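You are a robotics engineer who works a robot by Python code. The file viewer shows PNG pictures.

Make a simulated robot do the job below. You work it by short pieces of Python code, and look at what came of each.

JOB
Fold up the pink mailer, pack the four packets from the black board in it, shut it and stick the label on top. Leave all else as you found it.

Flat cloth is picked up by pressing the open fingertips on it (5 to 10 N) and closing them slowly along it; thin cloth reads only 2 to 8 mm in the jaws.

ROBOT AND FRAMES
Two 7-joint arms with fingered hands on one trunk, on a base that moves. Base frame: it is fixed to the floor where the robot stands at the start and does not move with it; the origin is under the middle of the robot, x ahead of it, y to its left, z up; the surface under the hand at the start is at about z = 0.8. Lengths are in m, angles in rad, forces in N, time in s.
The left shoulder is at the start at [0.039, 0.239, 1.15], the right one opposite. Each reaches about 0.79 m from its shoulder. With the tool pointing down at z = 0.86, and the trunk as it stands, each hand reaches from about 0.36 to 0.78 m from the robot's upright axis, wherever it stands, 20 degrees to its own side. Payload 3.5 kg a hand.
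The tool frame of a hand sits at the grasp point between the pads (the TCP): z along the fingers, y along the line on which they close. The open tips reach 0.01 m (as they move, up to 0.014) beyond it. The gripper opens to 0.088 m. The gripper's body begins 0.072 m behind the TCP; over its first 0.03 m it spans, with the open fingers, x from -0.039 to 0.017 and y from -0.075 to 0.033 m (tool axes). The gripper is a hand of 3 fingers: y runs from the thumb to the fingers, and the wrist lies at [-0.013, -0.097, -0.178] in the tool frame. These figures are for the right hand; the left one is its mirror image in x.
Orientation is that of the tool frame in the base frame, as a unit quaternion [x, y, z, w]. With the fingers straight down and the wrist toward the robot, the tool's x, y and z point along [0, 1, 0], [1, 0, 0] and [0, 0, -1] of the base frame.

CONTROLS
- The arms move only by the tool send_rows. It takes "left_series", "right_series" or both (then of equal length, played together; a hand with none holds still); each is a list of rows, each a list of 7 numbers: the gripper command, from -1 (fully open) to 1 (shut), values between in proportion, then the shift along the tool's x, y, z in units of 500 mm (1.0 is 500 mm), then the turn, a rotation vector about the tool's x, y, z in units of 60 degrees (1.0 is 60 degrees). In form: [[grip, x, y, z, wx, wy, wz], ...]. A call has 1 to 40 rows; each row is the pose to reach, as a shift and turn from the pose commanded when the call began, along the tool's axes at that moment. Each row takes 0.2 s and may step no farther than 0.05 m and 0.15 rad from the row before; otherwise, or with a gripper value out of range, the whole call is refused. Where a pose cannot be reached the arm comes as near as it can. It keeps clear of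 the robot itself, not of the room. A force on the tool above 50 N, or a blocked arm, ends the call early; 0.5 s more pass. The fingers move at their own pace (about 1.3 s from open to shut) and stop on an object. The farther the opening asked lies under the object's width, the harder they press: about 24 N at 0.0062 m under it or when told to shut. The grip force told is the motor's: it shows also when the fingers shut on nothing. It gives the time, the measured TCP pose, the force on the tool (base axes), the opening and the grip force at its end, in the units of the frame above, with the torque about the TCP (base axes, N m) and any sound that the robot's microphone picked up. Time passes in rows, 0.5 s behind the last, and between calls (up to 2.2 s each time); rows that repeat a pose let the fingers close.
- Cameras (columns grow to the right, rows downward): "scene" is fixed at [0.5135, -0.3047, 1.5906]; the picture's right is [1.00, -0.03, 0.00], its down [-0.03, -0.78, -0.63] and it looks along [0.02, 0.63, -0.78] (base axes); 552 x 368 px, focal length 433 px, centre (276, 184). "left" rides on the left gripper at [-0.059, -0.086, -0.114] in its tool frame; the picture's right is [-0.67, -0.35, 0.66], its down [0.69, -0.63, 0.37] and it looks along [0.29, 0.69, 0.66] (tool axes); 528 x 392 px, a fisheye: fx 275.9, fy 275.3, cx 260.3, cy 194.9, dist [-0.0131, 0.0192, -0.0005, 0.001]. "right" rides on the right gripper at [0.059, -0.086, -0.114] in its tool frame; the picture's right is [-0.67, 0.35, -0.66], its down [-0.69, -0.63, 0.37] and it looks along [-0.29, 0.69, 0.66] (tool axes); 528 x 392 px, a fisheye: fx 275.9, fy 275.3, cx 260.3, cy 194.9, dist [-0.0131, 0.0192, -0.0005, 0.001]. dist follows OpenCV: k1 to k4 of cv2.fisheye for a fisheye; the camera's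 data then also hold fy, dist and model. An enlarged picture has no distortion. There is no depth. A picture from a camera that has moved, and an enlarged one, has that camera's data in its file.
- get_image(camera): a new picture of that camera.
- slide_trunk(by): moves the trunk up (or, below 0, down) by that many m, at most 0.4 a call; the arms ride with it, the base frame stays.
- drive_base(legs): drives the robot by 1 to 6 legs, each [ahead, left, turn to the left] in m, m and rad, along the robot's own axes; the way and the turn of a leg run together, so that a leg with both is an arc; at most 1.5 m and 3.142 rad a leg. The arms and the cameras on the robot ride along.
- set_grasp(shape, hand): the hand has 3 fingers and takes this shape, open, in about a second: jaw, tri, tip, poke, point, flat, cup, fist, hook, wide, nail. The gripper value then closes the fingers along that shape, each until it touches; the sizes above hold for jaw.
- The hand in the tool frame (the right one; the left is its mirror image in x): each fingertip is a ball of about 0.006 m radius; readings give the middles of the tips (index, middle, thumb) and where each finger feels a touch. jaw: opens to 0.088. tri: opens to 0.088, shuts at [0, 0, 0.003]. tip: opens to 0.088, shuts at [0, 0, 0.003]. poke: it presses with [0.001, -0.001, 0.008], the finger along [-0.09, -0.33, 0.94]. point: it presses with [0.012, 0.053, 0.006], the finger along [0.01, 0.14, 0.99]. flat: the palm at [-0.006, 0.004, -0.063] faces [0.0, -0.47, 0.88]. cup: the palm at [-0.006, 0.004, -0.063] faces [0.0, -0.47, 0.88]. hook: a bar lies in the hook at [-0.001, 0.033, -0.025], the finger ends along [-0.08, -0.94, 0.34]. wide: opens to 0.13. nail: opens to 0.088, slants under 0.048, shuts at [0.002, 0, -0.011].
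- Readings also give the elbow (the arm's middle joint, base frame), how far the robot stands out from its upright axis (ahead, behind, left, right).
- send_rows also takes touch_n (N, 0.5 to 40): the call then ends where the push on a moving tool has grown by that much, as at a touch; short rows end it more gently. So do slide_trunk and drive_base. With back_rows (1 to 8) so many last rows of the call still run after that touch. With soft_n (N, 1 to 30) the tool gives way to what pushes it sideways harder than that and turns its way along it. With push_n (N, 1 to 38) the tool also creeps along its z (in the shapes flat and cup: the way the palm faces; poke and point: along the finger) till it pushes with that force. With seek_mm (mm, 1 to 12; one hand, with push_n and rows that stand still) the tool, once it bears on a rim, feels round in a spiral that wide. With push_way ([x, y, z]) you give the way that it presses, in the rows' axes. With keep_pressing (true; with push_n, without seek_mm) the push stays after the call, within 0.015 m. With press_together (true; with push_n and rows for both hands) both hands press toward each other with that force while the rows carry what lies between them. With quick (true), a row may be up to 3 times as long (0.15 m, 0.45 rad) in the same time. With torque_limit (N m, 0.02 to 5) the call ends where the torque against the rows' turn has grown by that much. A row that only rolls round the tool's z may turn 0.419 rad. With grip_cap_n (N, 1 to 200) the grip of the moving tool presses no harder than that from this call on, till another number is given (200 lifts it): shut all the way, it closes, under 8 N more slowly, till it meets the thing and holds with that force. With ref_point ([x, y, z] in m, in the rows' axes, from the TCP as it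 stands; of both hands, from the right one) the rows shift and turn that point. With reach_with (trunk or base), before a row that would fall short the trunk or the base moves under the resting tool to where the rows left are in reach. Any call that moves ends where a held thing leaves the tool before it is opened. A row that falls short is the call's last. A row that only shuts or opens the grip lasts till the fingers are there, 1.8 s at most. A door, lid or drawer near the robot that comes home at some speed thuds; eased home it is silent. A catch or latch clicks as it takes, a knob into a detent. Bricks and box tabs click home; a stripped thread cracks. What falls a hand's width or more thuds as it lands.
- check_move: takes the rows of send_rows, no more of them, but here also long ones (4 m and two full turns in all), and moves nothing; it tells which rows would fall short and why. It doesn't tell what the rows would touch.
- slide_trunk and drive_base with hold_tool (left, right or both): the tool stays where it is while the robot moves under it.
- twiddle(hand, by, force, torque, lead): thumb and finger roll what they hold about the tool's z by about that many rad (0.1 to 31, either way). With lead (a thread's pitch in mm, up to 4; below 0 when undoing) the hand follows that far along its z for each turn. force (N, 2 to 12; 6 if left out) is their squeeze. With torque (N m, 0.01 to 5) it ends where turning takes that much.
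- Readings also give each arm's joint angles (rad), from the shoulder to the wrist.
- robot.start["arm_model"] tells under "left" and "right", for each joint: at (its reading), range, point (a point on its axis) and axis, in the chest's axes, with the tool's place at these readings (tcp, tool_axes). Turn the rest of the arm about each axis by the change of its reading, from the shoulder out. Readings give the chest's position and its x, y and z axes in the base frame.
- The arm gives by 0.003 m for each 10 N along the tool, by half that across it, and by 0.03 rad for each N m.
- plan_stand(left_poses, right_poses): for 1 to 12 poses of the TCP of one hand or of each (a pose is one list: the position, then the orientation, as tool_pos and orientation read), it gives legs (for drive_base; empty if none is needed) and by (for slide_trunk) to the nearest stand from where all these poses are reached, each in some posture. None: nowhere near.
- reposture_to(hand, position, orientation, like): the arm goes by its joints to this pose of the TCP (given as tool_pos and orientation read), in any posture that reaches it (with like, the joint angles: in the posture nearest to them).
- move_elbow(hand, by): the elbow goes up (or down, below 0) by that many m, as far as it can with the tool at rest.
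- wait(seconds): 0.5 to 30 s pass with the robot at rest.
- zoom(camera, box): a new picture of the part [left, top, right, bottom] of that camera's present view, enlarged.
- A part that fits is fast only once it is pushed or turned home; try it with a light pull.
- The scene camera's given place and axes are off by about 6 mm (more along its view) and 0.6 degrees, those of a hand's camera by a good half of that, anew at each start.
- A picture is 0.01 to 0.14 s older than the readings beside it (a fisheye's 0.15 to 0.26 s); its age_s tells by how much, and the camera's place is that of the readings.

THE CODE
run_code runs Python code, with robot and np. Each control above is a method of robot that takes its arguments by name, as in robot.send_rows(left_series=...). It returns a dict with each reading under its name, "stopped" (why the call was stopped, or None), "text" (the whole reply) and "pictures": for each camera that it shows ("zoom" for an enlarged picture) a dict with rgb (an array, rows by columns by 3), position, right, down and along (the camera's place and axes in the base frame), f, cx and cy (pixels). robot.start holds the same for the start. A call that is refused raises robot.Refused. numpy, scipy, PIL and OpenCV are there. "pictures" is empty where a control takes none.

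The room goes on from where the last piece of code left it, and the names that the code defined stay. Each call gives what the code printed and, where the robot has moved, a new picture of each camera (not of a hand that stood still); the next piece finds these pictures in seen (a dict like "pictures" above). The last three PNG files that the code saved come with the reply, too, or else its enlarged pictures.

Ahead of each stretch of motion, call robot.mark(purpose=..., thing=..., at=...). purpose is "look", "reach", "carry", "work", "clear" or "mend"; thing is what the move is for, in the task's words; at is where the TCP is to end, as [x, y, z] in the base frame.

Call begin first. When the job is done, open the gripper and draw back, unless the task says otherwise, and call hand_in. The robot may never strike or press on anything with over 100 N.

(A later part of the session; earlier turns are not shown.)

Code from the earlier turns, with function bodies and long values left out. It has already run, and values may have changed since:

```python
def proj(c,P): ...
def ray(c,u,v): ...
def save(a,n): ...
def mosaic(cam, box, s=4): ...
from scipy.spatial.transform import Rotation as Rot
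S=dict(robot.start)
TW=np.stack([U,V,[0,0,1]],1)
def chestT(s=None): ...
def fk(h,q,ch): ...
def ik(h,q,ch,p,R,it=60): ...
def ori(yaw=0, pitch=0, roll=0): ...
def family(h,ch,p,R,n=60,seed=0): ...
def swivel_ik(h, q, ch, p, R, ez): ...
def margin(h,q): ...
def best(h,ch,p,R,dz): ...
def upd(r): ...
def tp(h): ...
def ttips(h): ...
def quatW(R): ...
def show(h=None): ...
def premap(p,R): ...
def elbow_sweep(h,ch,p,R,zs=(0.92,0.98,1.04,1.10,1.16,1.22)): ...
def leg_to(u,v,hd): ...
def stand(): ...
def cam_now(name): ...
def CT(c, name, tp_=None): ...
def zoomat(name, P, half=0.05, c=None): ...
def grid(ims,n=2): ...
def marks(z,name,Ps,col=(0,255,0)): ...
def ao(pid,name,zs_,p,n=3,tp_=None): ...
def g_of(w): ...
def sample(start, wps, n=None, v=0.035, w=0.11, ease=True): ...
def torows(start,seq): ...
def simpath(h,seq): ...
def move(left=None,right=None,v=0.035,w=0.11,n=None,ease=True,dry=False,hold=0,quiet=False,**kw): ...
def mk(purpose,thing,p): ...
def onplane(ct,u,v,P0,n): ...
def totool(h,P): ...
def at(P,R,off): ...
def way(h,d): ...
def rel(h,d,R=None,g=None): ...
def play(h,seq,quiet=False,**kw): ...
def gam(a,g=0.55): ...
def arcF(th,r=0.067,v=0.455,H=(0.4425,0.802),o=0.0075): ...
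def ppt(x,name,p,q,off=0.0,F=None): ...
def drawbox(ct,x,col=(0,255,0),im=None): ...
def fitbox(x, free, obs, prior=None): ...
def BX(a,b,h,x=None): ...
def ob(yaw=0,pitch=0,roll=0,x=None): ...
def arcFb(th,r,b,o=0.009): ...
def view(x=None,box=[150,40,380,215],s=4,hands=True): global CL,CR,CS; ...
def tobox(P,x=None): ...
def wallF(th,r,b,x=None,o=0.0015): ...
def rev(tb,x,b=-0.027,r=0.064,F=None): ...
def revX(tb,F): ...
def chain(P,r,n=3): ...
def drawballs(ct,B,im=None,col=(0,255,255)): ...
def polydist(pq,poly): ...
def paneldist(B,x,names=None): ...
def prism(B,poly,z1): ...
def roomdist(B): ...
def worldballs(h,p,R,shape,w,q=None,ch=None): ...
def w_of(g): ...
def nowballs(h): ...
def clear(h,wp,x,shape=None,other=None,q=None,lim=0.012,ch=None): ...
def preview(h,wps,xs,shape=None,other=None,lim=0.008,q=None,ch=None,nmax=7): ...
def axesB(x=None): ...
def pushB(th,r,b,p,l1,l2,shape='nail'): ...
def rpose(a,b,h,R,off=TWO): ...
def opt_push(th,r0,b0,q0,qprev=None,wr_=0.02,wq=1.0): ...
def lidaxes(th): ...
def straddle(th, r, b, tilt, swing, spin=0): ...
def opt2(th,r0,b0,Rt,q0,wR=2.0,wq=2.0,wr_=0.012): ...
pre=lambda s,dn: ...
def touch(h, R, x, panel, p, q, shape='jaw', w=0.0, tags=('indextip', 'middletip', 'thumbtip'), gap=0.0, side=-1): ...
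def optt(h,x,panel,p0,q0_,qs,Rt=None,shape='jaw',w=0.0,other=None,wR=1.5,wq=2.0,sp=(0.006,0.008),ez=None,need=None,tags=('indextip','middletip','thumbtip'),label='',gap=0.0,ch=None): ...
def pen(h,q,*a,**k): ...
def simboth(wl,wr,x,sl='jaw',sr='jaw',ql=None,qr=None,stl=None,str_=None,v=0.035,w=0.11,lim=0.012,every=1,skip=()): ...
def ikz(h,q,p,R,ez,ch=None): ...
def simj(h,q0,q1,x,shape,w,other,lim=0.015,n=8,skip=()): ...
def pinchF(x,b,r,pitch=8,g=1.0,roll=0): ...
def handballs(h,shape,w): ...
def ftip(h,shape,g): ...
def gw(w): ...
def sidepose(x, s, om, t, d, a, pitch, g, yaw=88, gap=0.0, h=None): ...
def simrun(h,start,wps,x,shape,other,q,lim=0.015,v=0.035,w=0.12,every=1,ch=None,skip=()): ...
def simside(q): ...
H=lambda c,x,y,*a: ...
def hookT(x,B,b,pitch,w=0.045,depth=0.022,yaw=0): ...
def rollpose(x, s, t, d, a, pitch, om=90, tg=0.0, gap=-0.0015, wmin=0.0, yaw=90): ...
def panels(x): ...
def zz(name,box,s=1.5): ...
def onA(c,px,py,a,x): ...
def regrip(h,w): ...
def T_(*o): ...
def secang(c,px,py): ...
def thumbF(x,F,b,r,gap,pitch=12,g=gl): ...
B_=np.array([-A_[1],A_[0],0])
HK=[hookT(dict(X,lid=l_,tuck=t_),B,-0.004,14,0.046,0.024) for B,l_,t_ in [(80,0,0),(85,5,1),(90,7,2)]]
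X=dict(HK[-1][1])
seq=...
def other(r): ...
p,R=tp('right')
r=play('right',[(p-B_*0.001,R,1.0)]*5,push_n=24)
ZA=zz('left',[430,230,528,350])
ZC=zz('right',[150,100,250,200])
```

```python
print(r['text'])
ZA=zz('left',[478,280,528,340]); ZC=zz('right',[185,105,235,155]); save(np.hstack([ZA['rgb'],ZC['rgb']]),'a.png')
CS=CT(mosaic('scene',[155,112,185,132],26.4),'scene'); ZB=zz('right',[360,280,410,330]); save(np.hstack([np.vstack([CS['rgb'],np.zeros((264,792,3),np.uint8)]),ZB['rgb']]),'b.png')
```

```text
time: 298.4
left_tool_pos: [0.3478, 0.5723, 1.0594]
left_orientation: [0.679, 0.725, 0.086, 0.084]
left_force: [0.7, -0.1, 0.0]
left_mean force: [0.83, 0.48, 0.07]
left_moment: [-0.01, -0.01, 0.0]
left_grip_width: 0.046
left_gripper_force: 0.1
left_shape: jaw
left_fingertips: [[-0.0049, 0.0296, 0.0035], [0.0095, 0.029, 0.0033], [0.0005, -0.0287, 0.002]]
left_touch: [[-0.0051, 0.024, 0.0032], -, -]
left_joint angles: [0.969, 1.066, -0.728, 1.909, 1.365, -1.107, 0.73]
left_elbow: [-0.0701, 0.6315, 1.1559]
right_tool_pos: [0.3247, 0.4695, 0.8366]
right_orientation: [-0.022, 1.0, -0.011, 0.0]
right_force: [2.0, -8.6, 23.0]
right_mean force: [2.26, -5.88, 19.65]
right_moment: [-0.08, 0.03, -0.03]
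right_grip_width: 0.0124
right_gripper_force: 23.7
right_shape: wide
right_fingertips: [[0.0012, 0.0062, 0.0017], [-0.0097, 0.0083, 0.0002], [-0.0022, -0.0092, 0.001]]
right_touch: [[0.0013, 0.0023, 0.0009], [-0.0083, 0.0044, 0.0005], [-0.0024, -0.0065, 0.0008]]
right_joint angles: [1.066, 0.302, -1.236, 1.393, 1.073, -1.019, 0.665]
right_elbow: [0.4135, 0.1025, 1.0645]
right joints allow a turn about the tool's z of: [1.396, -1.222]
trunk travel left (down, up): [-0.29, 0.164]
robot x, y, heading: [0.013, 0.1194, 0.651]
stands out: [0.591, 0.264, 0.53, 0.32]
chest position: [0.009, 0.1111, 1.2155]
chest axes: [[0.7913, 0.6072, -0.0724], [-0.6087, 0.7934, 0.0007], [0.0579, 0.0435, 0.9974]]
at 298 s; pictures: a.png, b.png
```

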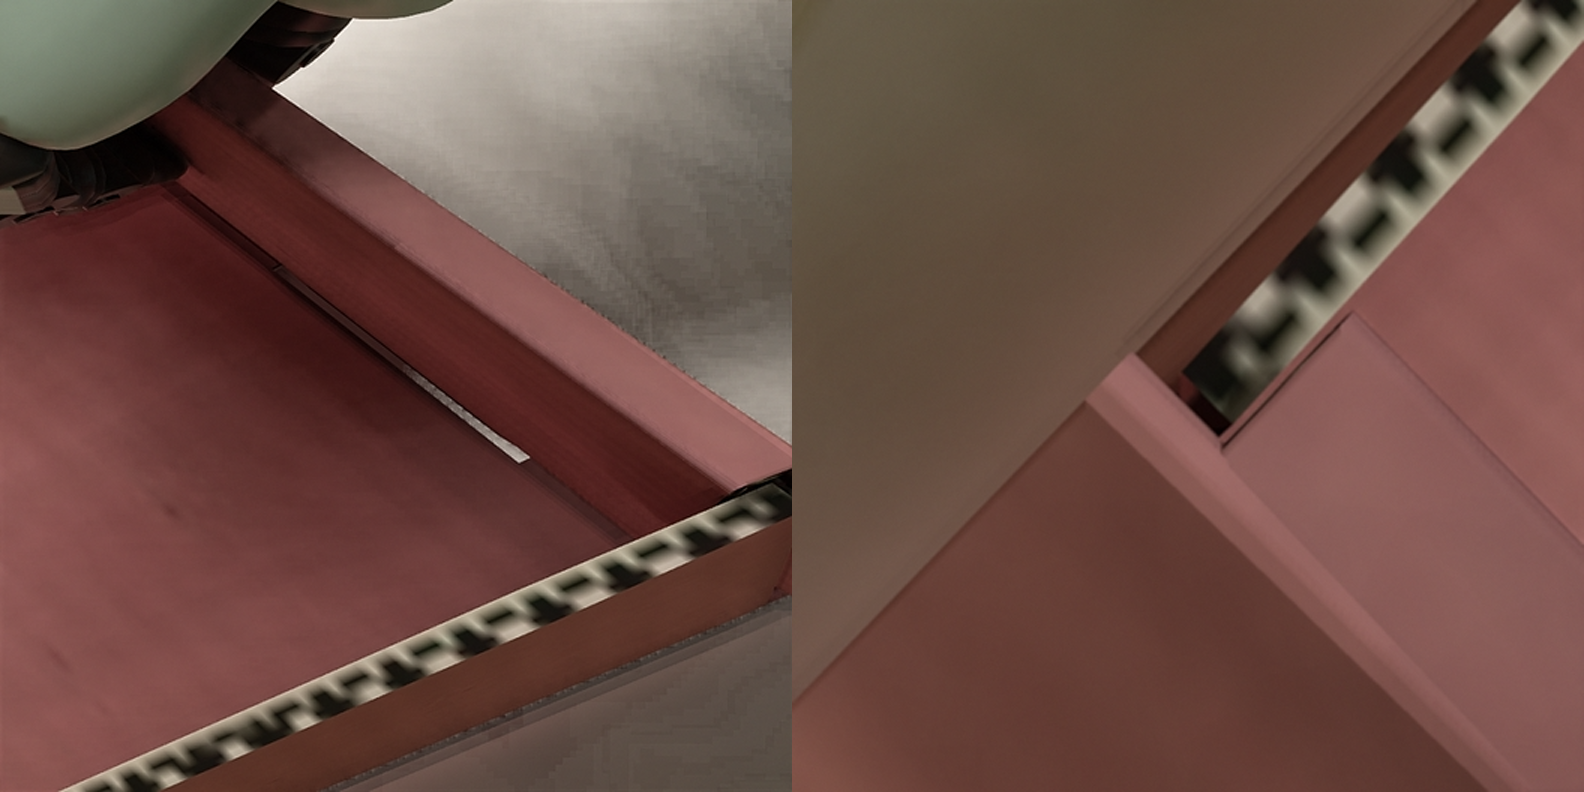

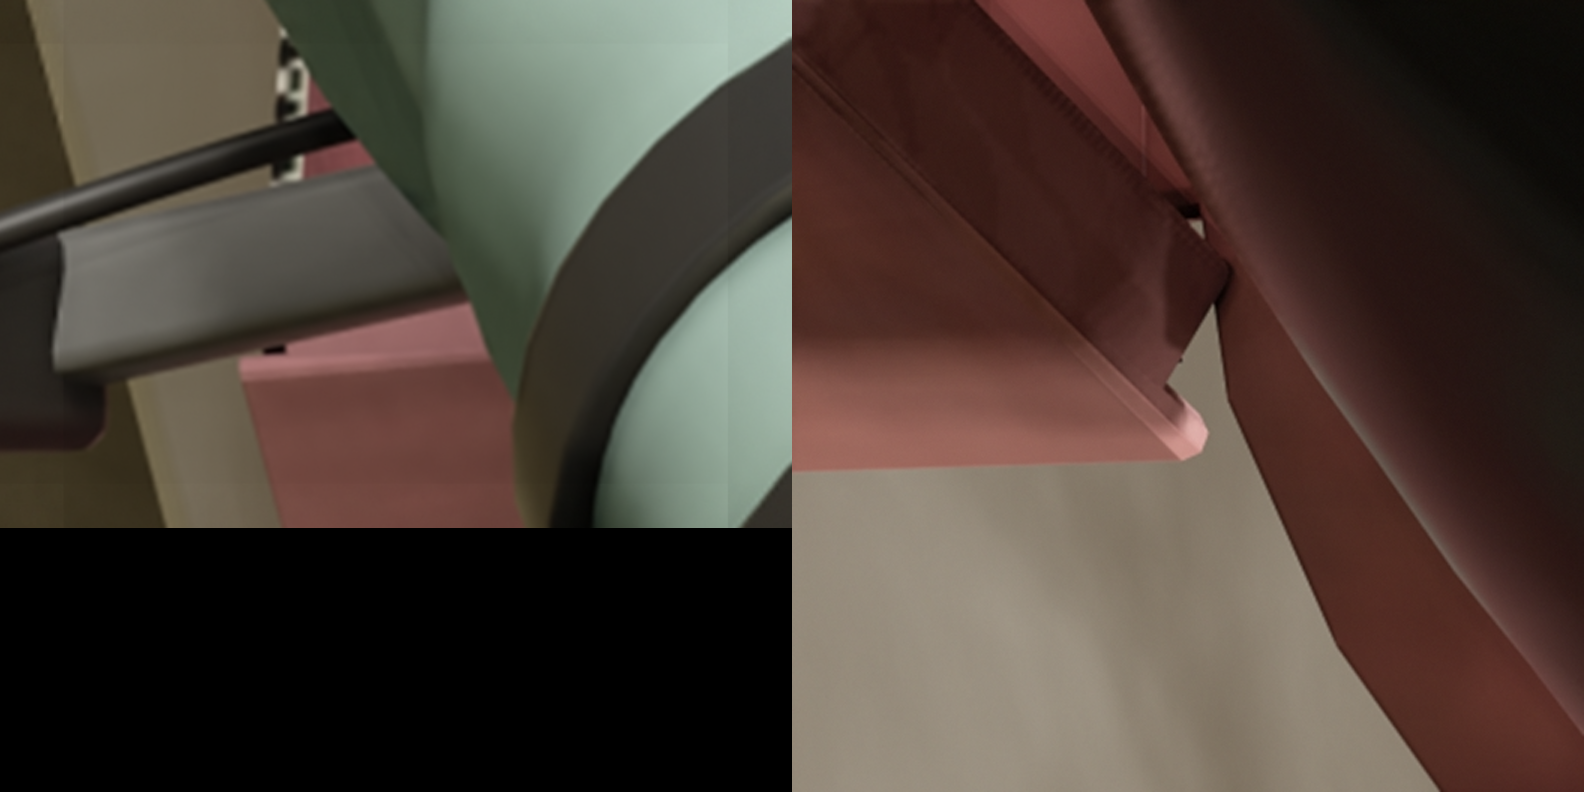

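```python
rows=[]
for nm,c,p1,p2 in [('right back',ZB,(1165-792,385),(1228-792,268)),('left',ZA,(560,283),(505,325)),('right front',ZC,(1225-792,450),(1353-792,315))]:
    o=tobox(c['position']); D=np.hypot(o[1]+0.11,o[2]-0.08); a1,a2=secang(c,*p1),secang(c,*p2)
    print(nm,'view dir',round(np.degrees(a1),1),'apparent mm',round((a2-a1)*D*1000,2),np.round(o,3)); rows.append([-np.sin(a1),np.cos(a1),(a2-a1)*D])
rows=np.array(rows); s=np.linalg.lstsq(rows[:,:2],rows[:,2],rcond=None)[0]; print(s,np.degrees(np.arctan2(s[1],s[0])),rows[:,:2]@s-rows[:,2])
for nm,px,py,hh in [('slot inner edge',519,462,0),('tab edge',505,441,0),('wall foot',590,505,0),('wall foot2',220,225,0),('strip inner',505,325,0.08),('strip outer',560,283,0.08)]:
    d=ray(ZA,px,py); o=ZA['position']; print(nm,np.round(tobox(o+d*(0.8032+hh-o[2])/d[2]),4))
ZA2=zz('left',[495,298,520,323]); ZB2=zz('left',[440,225,480,265]); save(np.hstack([ZA2['rgb'],ZB2['rgb']]),'a.png')
```

```text
right back view dir -42.6 apparent mm 6.24 [-0.067 -0.188  0.15 ]
left view dir -100.2 apparent mm 7.2 [-0.084 -0.067  0.348]
right front view dir -43.1 apparent mm 6.32 [-0.067 -0.188  0.15 ]
[0.0076 0.0015] 11.348404856662556 [ 0.  0. -0.]
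slot inner edge [-0.0461 -0.1066  0.    ]
tab edge [-0.0438 -0.1077  0.    ]
wall foot [-0.0522 -0.1081  0.    ]
wall foot2 [-0.0098 -0.1066  0.    ]
strip inner [-0.0451 -0.1086  0.08  ]
strip outer [-0.044  -0.1159  0.08  ]
at 298 s; pictures: a.png
```

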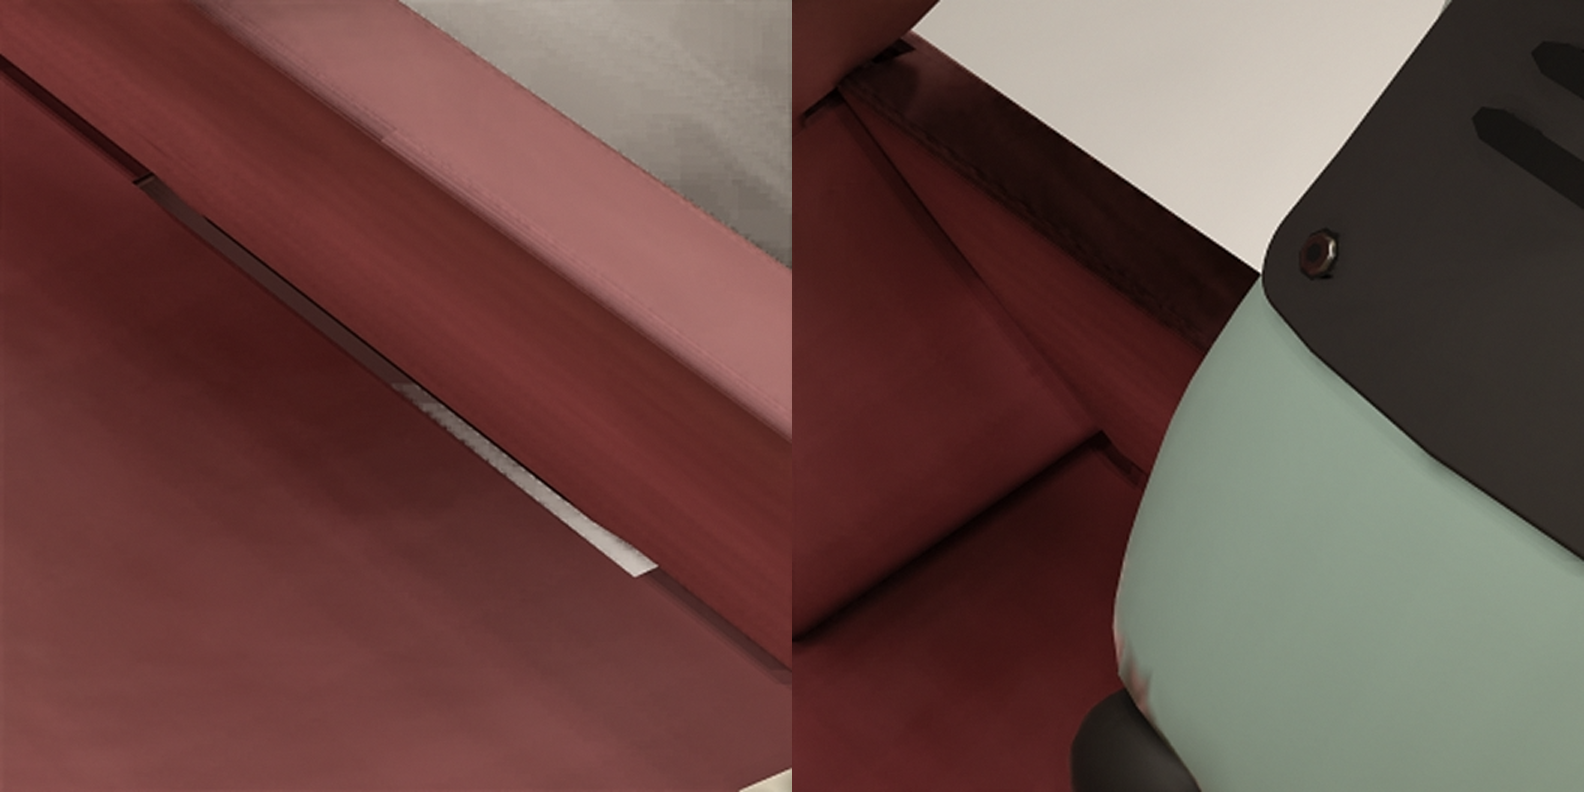

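```python
p,R=tp('right')
r=play('right',[(p-B_*0.001,R,1.0)]*8,push_n=30,grip_cap_n=12); print(TW.T@np.array(S['right_mean force']),tobox(ttips('right')),other(r),[k for k in r if 'sound' in k],S['right_touch'])
ZA2=zz('left',[478,280,528,340]); ZC=zz('right',[150,90,250,190]); save(np.hstack([ZA2['rgb'],ZC['rgb']]),'a.png')
```

```text
right p [0.4522 0.3462 0.8133] y [ 0.265  0.964 -0.022] z [-0.006 -0.021 -1.   ] F [ 1.3 -5.1 16.7] w 0.0136 gf 11.8 elb [ 0.415 -0.028  1.054] q [ 1.03  0.28 -1.25  1.34  1.04 -0.96  0.63]
t 300.4 stopped None chest z 1.2151
   touch [[0.0054, 0.0031, 0.0024], None, [-0.0011, -0.0055, 0.0008]] []
[ 0.2261 -4.5707 14.79  ] [[-0.0122 -0.1032  0.0078]
 [ 0.0021 -0.0994  0.0087]
 [-0.0063 -0.1195  0.0093]] [] [] [[0.0054, 0.0031, 0.0024], None, [-0.0011, -0.0055, 0.0008]]
at 300 s; pictures: scene, right, a.png
```

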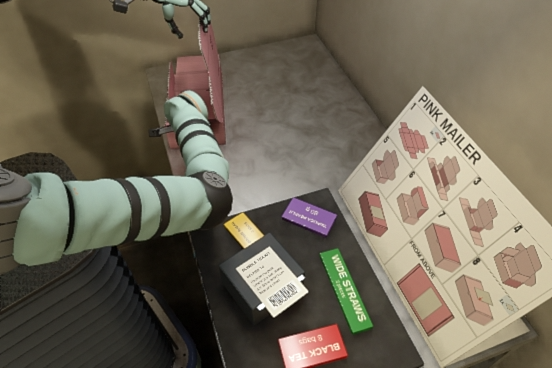

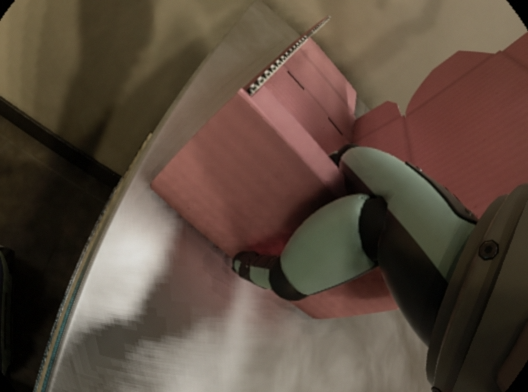

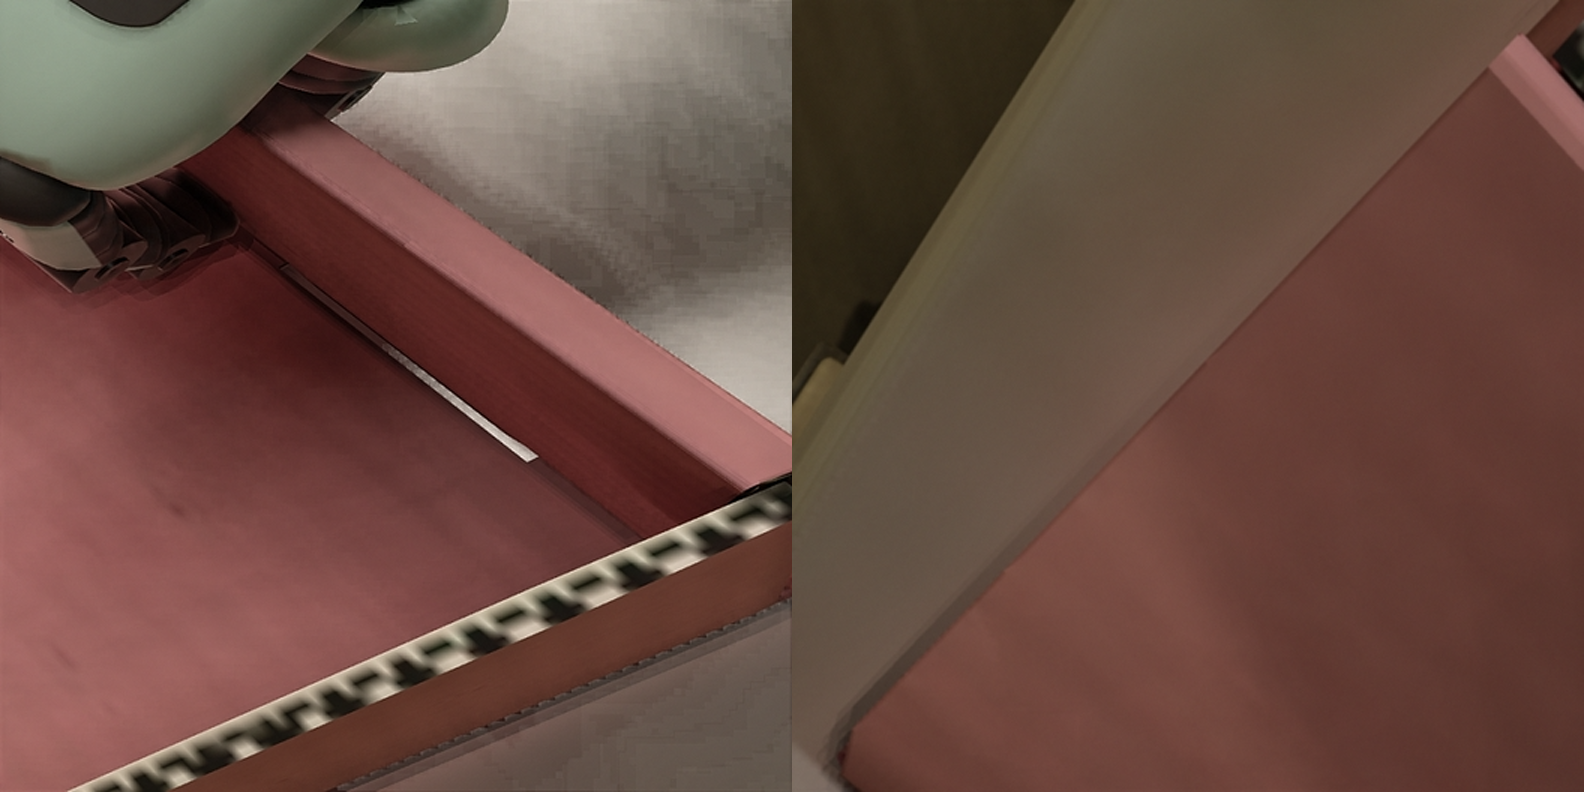

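```python
p,R=tp('right')
seq=[(p+[0,0,0.003*f],R@Rot.from_euler('x',-11*f,degrees=True).as_matrix(),1.0) for f in (0.2,0.4,0.6,0.8,1,1,1,1,1)]
print(np.round(seq[-1][1][:,2],2))
r=play('right',seq,push_n=27,push_way=(R.T@np.array([0,0,-1.0])).tolist()); print(TW.T@np.array(S['right_mean force']),S['right_moment'],tobox(ttips('right')),other(r),[k for k in r if 'sound' in k],S['right_touch'])
ZA2=zz('left',[478,280,528,340]); ZC=zz('right',[200,60,380,240]); save(np.hstack([ZA2['rgb'],ZC['rgb']]),'a.png')
```

```text
[ 0.04  0.16 -0.99]
right p [0.4534 0.3477 0.812 ] y [0.256 0.953 0.16 ] z [ 0.039  0.155 -0.987] F [-0.6 -5.3 26.3] w 0.0135 gf 11.8 elb [ 0.408 -0.058  1.03 ] q [ 0.92  0.33 -1.21  1.42  0.82 -0.77  0.6 ]
t 302.4 stopped None chest z 1.2155
   touch [[0.0045, 0.0039, 0.004], None, [-0.0011, -0.0061, 0.001]] []
[ 0.1254 -5.3054 25.87  ] [-0.45, 0.1, -0.02] [[-0.0107 -0.1018  0.0087]
 [ 0.0028 -0.0976  0.0095]
 [-0.0052 -0.1182  0.0065]] [] [] [[0.0045, 0.0039, 0.004], None, [-0.0011, -0.0061, 0.001]]
at 302 s; pictures: scene, right, a.png
```

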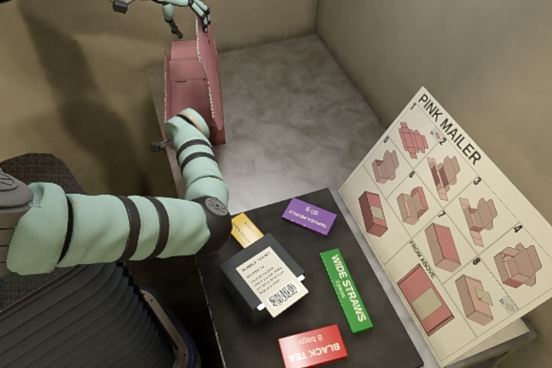

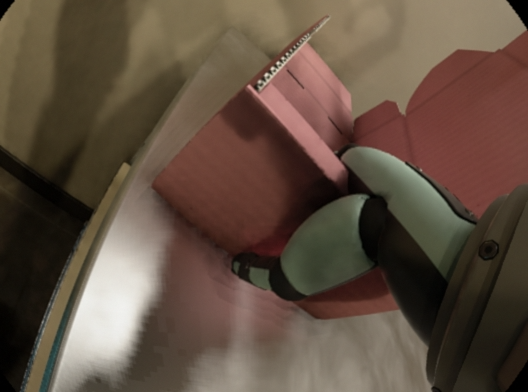

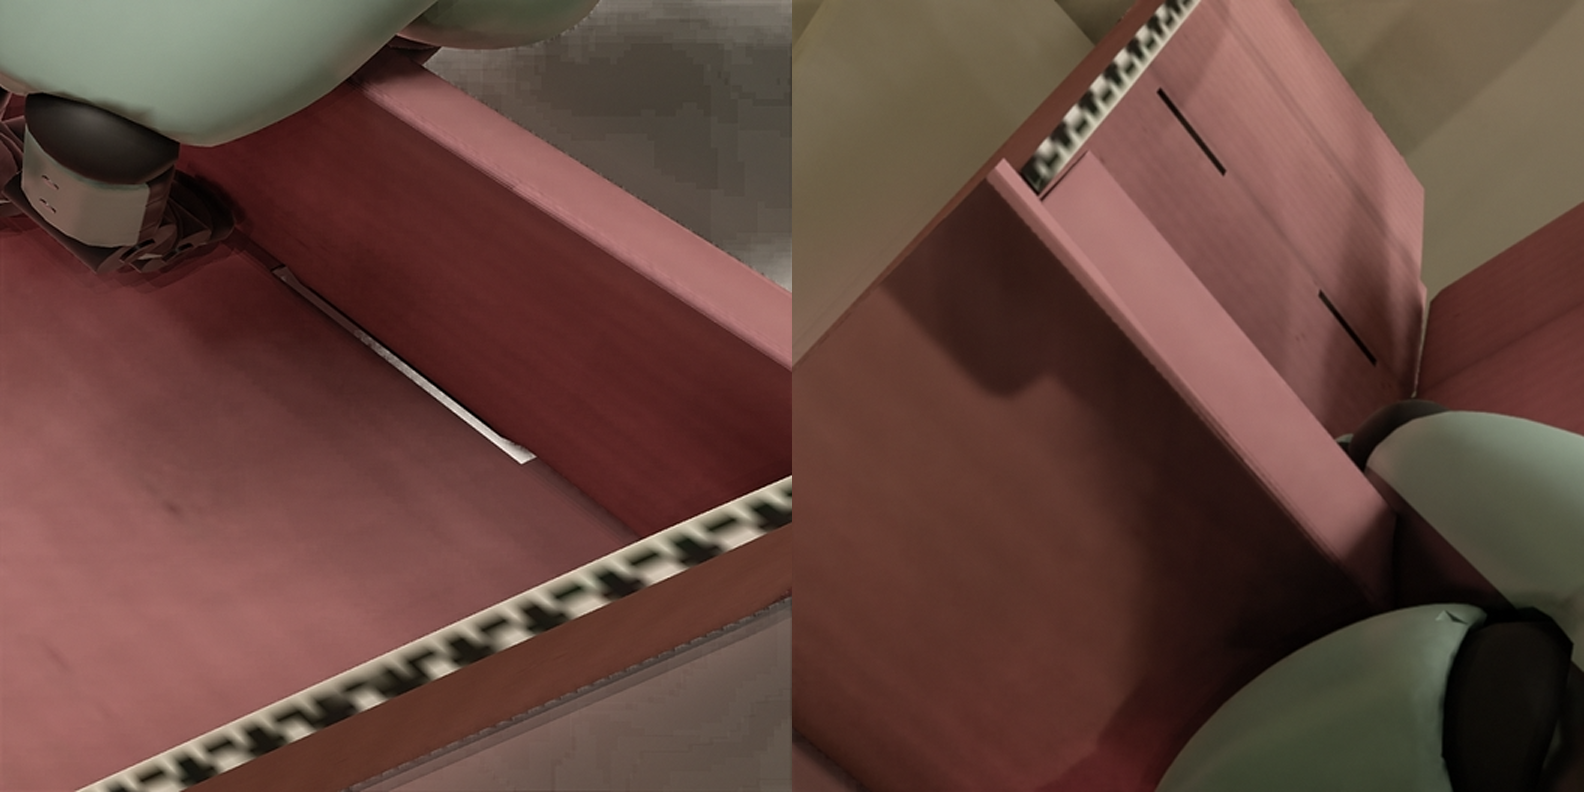

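```python
ZA3=zz('left',[495,298,520,323]); c=cam_now('left'); 
x2=dict(X,roll=10,z=0.8032+0.113*np.sin(np.radians(10)))
pp=proj(CT(c,'left'),ppt(x2,'base',-0.0367,0.107))[0]; print(pp)
ZL2=zz('left',[float(pp[0]-15),362,float(pp[0]+15),392]) if pp[1]>377 else zz('left',[float(pp[0]-15),float(pp[1]-15),float(pp[0]+15),float(pp[1]+15)])
save(np.hstack([ZA3['rgb'],ZL2['rgb']]),'a.png'); ZW=zz('left',[380,230,528,392]); save(ZW['rgb'],'b.png')
```

```text
[346.1502 416.2662]
at 302 s; pictures: a.png, b.png
```

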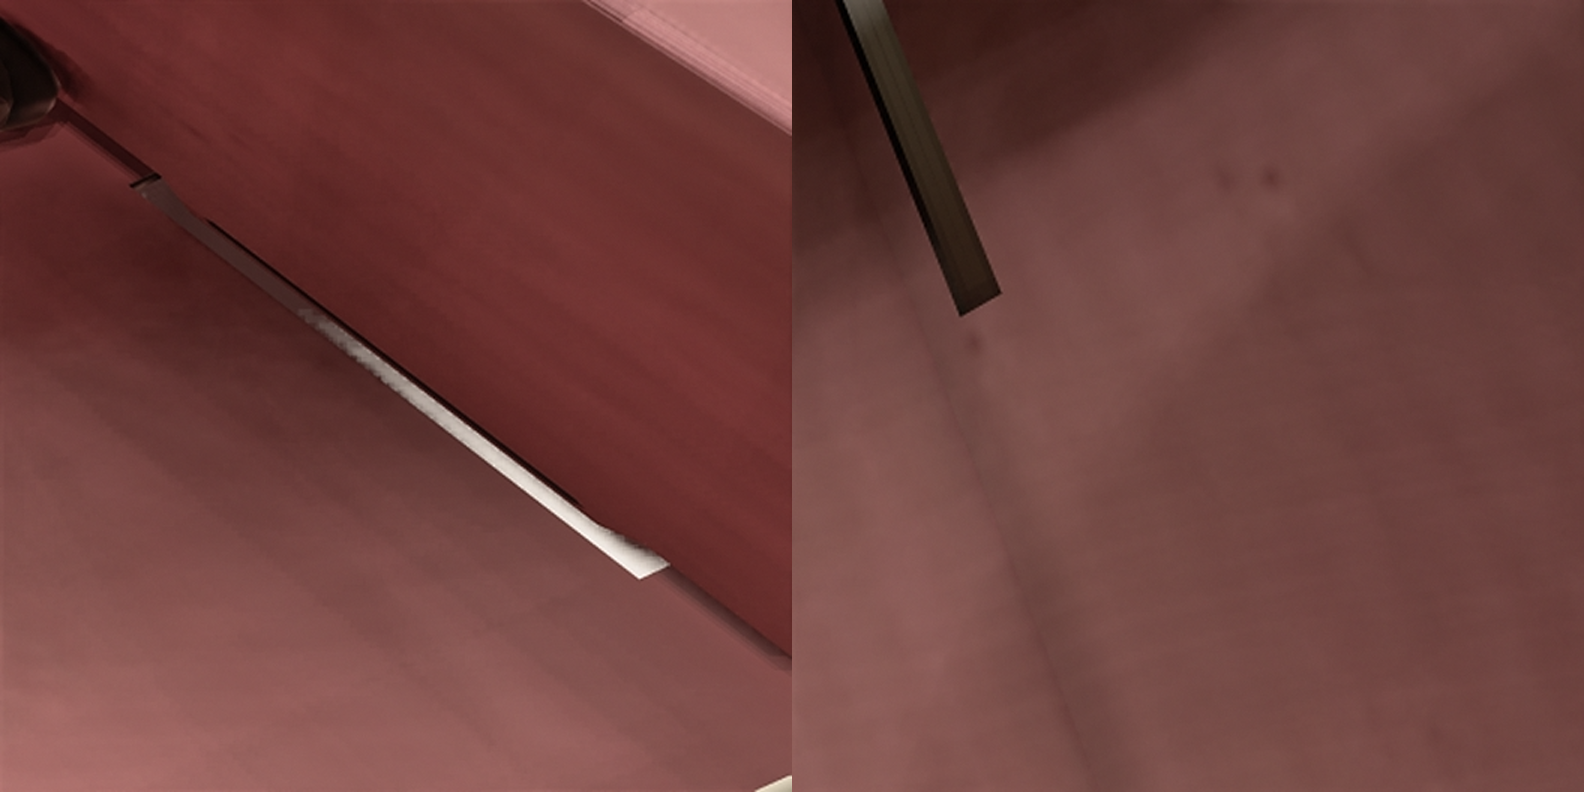

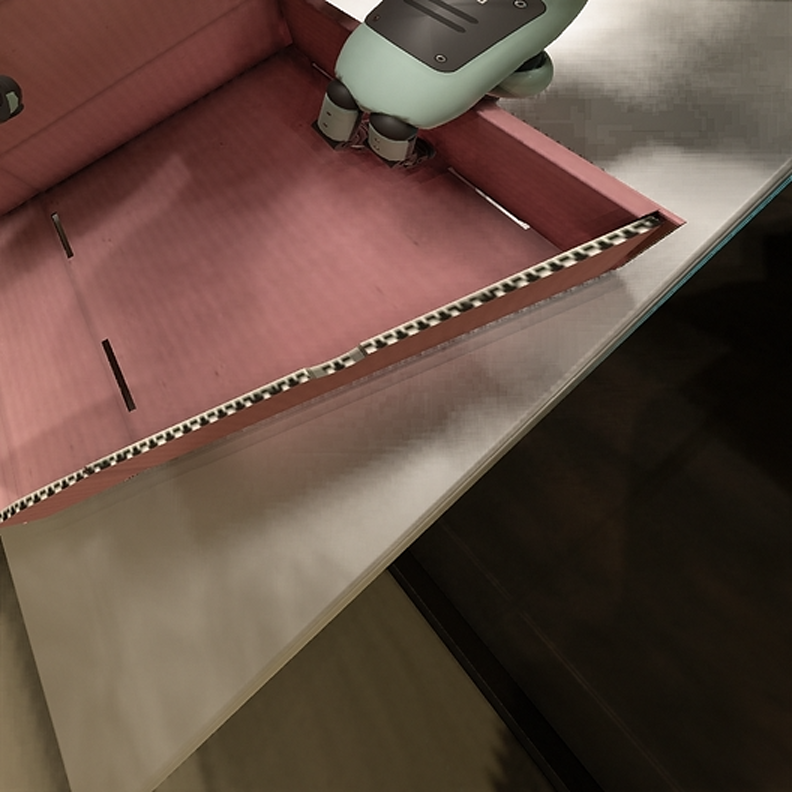

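```python
def onbase(c,px,py,x):
    o,d,l,n=panels(x)['base']; r_=ray(c,px,py); P=c['position']+r_*((o-c['position'])@n)/(r_@n); return np.round([(P-o)@d,(P-o)@l],4), round(np.degrees(np.arctan2(r_@l,-r_@n)),1)
x2=fitbox(dict(X,roll=10,z=0.823),['u','v','z','yaw','roll'],[(ZW,528,228,'base',-0.051,-0.105),(ZW,450,169,'base',-0.0225,-0.105),(ZW,132,409,'base',-0.051,0.107),(ZW,106,340,'base',-0.0225,0.107),(ZW,70,256,'base',0.0225,0.107),(ZW,55,214,'base',0.051,0.107),(ZW,685,224,'oR',0.0787,-0.0705,-0.002)],prior={'z':(0.823,0.004)})
print('left slot',onbase(ZL2,960-792,317,x2),onbase(ZL2,1002-792,293,x2))
print('now  slot inner',onbase(ZA3,639,578,x2),onbase(ZA3,500,477,x2),'tab',onbase(ZA3,595,522,x2),'foot',onbase(ZA3,668,565,x2))
xx=dict(X); old=ZA # picture before the tilt
print('before slot inner',onbase(ZA,519,462,xx),'tab',onbase(ZA,505,441,xx),'foot',onbase(ZA,530,458,xx))
```

```text
{'u': 0.487, 'v': 0.4493, 'z': 0.823, 'yaw': -13.2, 'F': 91, 'pitch': 0, 'roll': 7.6, 'B': 90, 'lid': 7, 'eBR': 90, 'eFR': 92, 'oR': 90, 'tR': 138, 'tuck': 2, 't1R': 47} res mm [0.6 0.4 0.2 0.8 1.2 0.1 0.3]
left slot (array([0.0222, 0.1102]), np.float64(21.5)) (array([0.0222, 0.1053]), np.float64(20.7))
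now  slot inner (array([-0.0504, -0.1043]), np.float64(-14.1)) (array([-0.0436, -0.1039]), np.float64(-14.0)) tab (array([-0.0473, -0.1055]), np.float64(-14.3)) foot (array([-0.0504, -0.1063]), np.float64(-14.4))
before slot inner (array([-0.0461, -0.1066]), np.float64(-6.4)) tab (array([-0.0438, -0.1077]), np.float64(-6.6)) foot (array([-0.0461, -0.108 ]), np.float64(-6.6))
at 302 s; pictures: none, as the robot has not moved
```

```python
X=dict(X,u=0.4865,v=0.4495,yaw=-13.6,tR=180,t1R=63); A_=np.array([np.cos(np.radians(X['yaw'])),np.sin(np.radians(X['yaw'])),0]); B_=np.array([-A_[1],A_[0],0])
p,R=tp('right'); print(tobox(p),tobox(ttips('right')))
Rf=ob(88.5,0,-21); pf=BX(0.008,tobox(p)[1]-0.0025,0.019)
print(np.round(Rf[:,2],2))
simrun('right',(p,R,1.0),[(pf,Rf,0.8)],X,'jaw',nowballs('left'),np.array(S['right_joint angles']),lim=0.015,w=0.08,skip=('iR','oR','sR','eFR','eBR','base','table'))
seq=sample((p,R,1.0),[(pf,Rf,1.0)],n=7)+[(pf,Rf,1.0)]*2
r=play('right',seq,push_n=20,push_way=(R.T@np.array([0,0,-1.0])).tolist()); print(TW.T@np.array(S['right_mean force']),S['right_moment'],tobox(ttips('right')),other(r),S['right_touch'])
ZA2=zz('left',[478,280,528,340]); ZC=zz('right',[200,60,380,240]); save(np.hstack([ZA2['rgb'],ZC['rgb']]),'a.png')
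```

```text
[-0.0082 -0.1068  0.0088] [[-0.0127 -0.0998  0.0087]
 [ 0.0009 -0.0957  0.0095]
 [-0.0073 -0.1163  0.0065]]
[ 0.35 -0.09 -0.93]
0.0002 [ 0.9  0.3 -1.2  1.4  0.8 -0.8  0.6] [ 0.4  -0.05  1.03] []
0.0 [ 0.9  0.3 -1.2  1.4  0.8 -0.9  0.7] [ 0.4  -0.05  1.03] []
0.0 [ 0.9  0.3 -1.2  1.4  0.7 -0.9  0.7] [ 0.4  -0.04  1.03] []
0.0 [ 1.   0.3 -1.2  1.4  0.7 -1.   0.7] [ 0.4  -0.04  1.03] []
0.0 [ 1.   0.3 -1.2  1.4  0.7 -1.1  0.7] [ 0.4  -0.03  1.03] []
0.0 [ 1.   0.2 -1.2  1.4  0.7 -1.2  0.8] [ 0.4  -0.03  1.04] []
0.0002 [ 1.   0.2 -1.2  1.4  0.6 -1.2  0.8] [ 0.4  -0.02  1.04] []
right p [0.4631 0.3431 0.814 ] y [0.257 0.966 0.013] z [ 0.322 -0.072 -0.944] F [-10.3   2.9  16.7] w 0.0134 gf 12.4 elb [ 0.396 -0.025  1.029] q [ 0.94  0.23 -1.23  1.43  0.62 -1.17  0.75]
t 304.4 stopped None chest z 1.215
   touch [[0.0065, 0.0056, 0.0049], None, [0.0038, -0.0045, 0.0011]] []
[-9.499  2.28  16.53 ] [-0.06, 0.74, 0.06] [[-0.0017 -0.1006  0.007 ]
 [ 0.0112 -0.098   0.0128]
 [-0.0015 -0.1181  0.0069]] [] [[0.0065, 0.0056, 0.0049], None, [0.0038, -0.0045, 0.0011]]
at 304 s; pictures: scene, right, a.png
```

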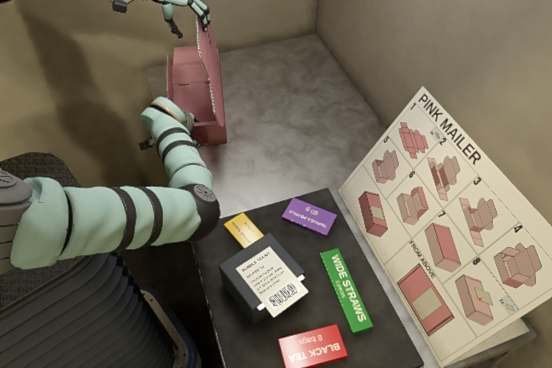

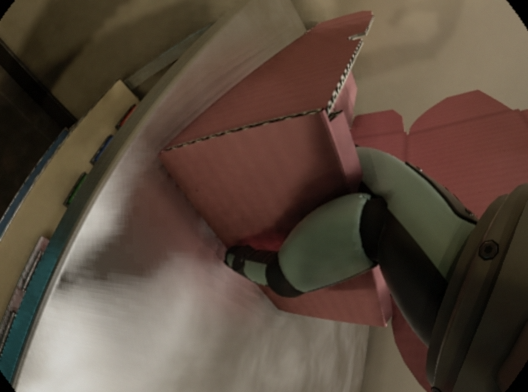

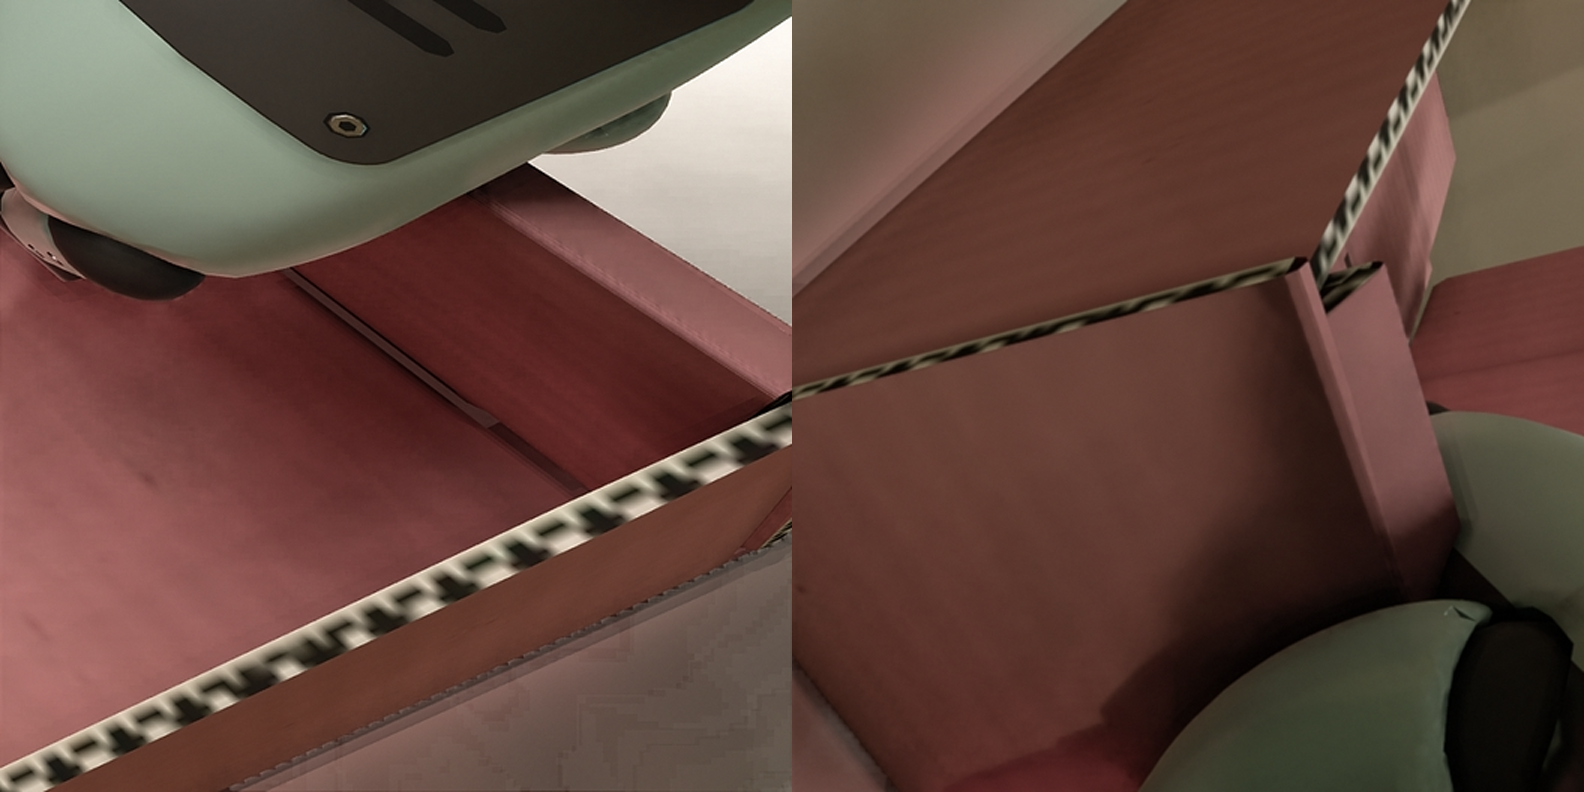

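```python
ZA=zz('right',[310,95,360,145]); ZB=zz('right',[345,290,415,360]); save(np.hstack([ZA['rgb'],ZB['rgb']]),'a.png')
ZW=zz('left',[380,200,528,392]); ZC=zz('left',[505,290,528,325]); save(np.hstack([ZW['rgb'],ZC['rgb']]),'b.png')
CS=CT(mosaic('scene',[140,30,250,160],7),'scene'); save(CS['rgb'],'c.png')
```

```text
at 304 s; pictures: a.png, b.png, c.png
```

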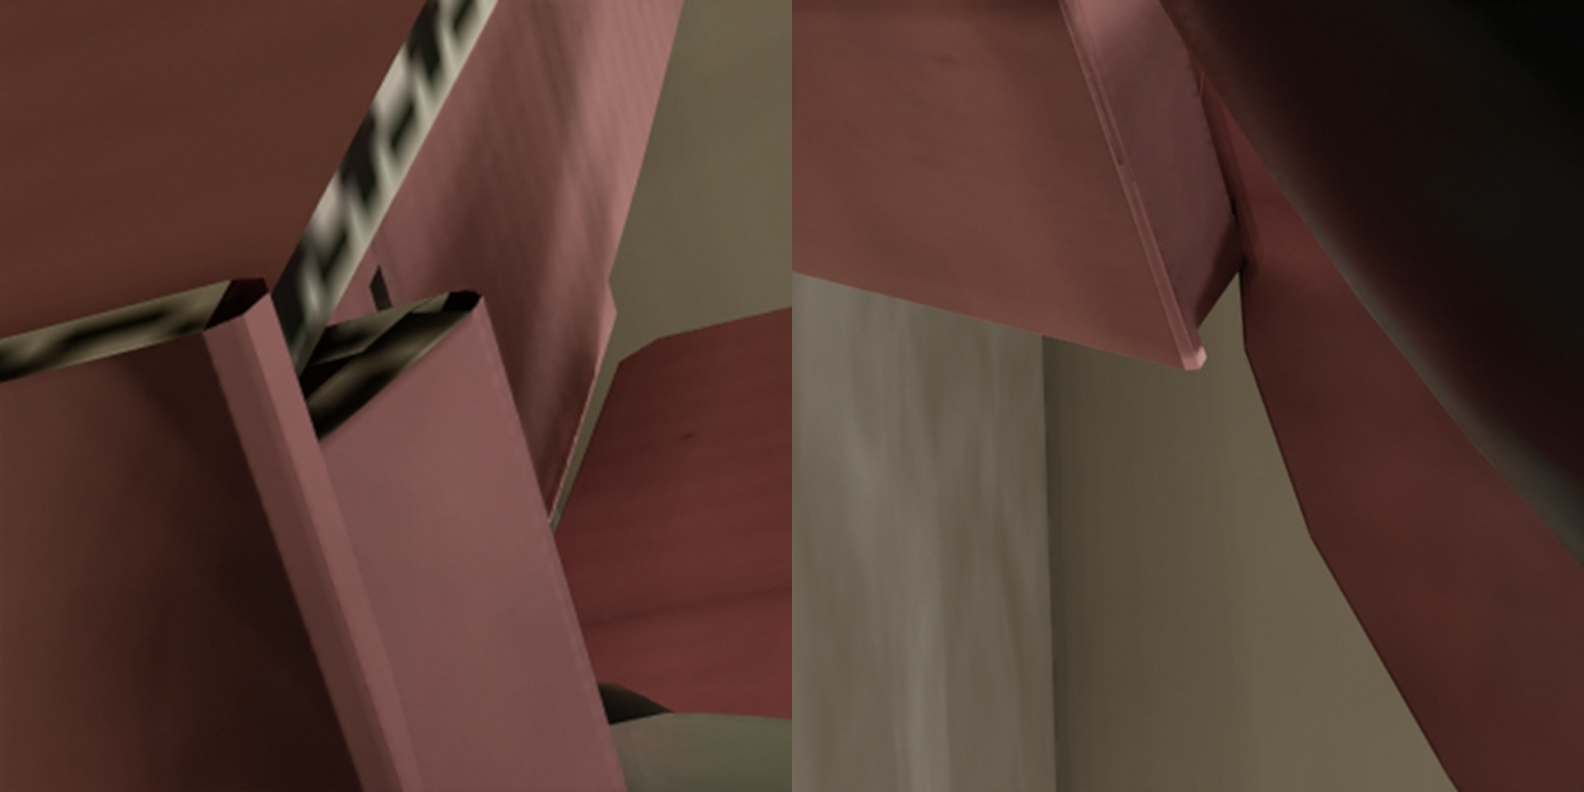

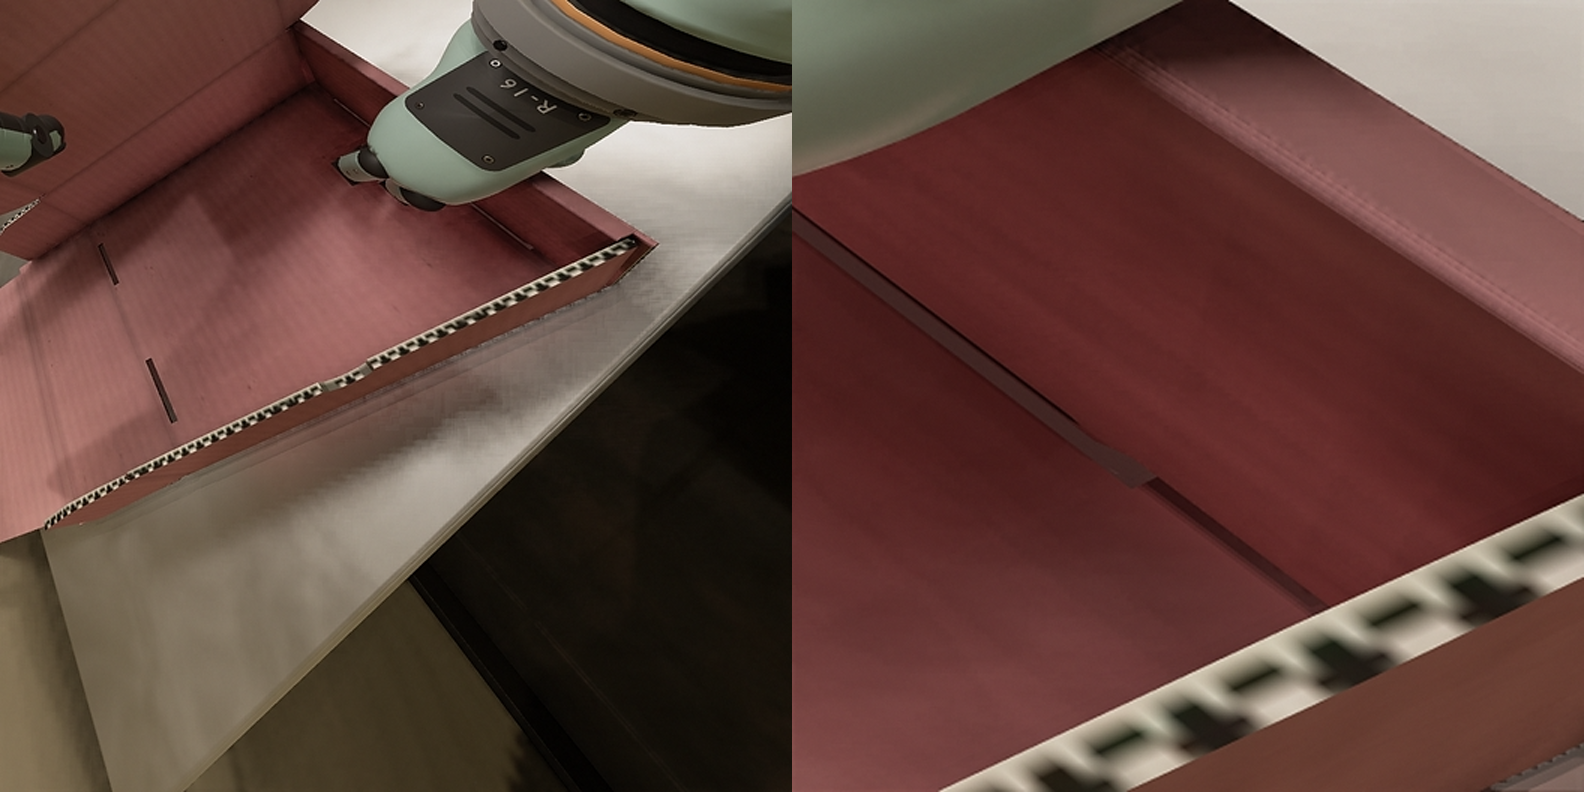

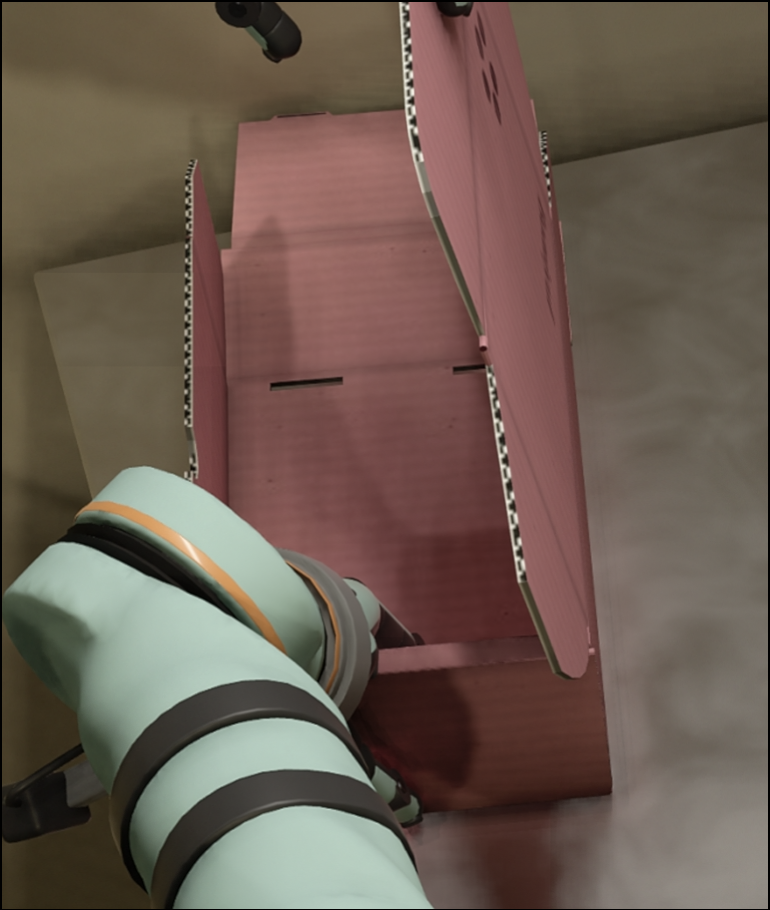

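```python
p,R=tp('right'); Rf=ob(88.5,-3,-27); pf=p-A_*0.002+B_*0.001+[0,0,0.003]
seq=sample((p,R,1.0),[(pf,Rf,1.0)],n=4,ease=False)+[(pf,Rf,1.0)]*5
r=play('right',seq,push_n=35,push_way=(R.T@np.array([0,0,-1.0])).tolist()); print(TW.T@np.array(S['right_mean force']),S['right_moment'],tobox(ttips('right')),other(r),S['right_touch'])
ZA=zz('right',[320,90,400,170]); ZW=zz('left',[430,230,528,350]); save(np.hstack([ZA['rgb'],ZW['rgb']]),'a.png')
```

```text
right p [0.4632 0.3438 0.815 ] y [ 0.283  0.958 -0.044] z [ 0.387 -0.156 -0.909] F [ 2.7 -1.9 37.9] w 0.0135 gf 11.7 elb [ 0.389 -0.006  1.024] q [ 0.95  0.16 -1.23  1.38  0.6  -1.3   0.78]
t 306.4 stopped None chest z 1.2157
   touch [[0.0059, 0.0058, 0.0051], None, [0.0086, -0.0142, -0.0723]] []
[ 2.2768 -2.3537 36.47  ] [-0.36, 2.37, 0.08] [[-0.0012 -0.1     0.0087]
 [ 0.0112 -0.0974  0.014 ]
 [-0.0015 -0.1175  0.0081]] [] [[0.0059, 0.0058, 0.0051], None, [0.0086, -0.0142, -0.0723]]
at 306 s; pictures: scene, right, a.png
```

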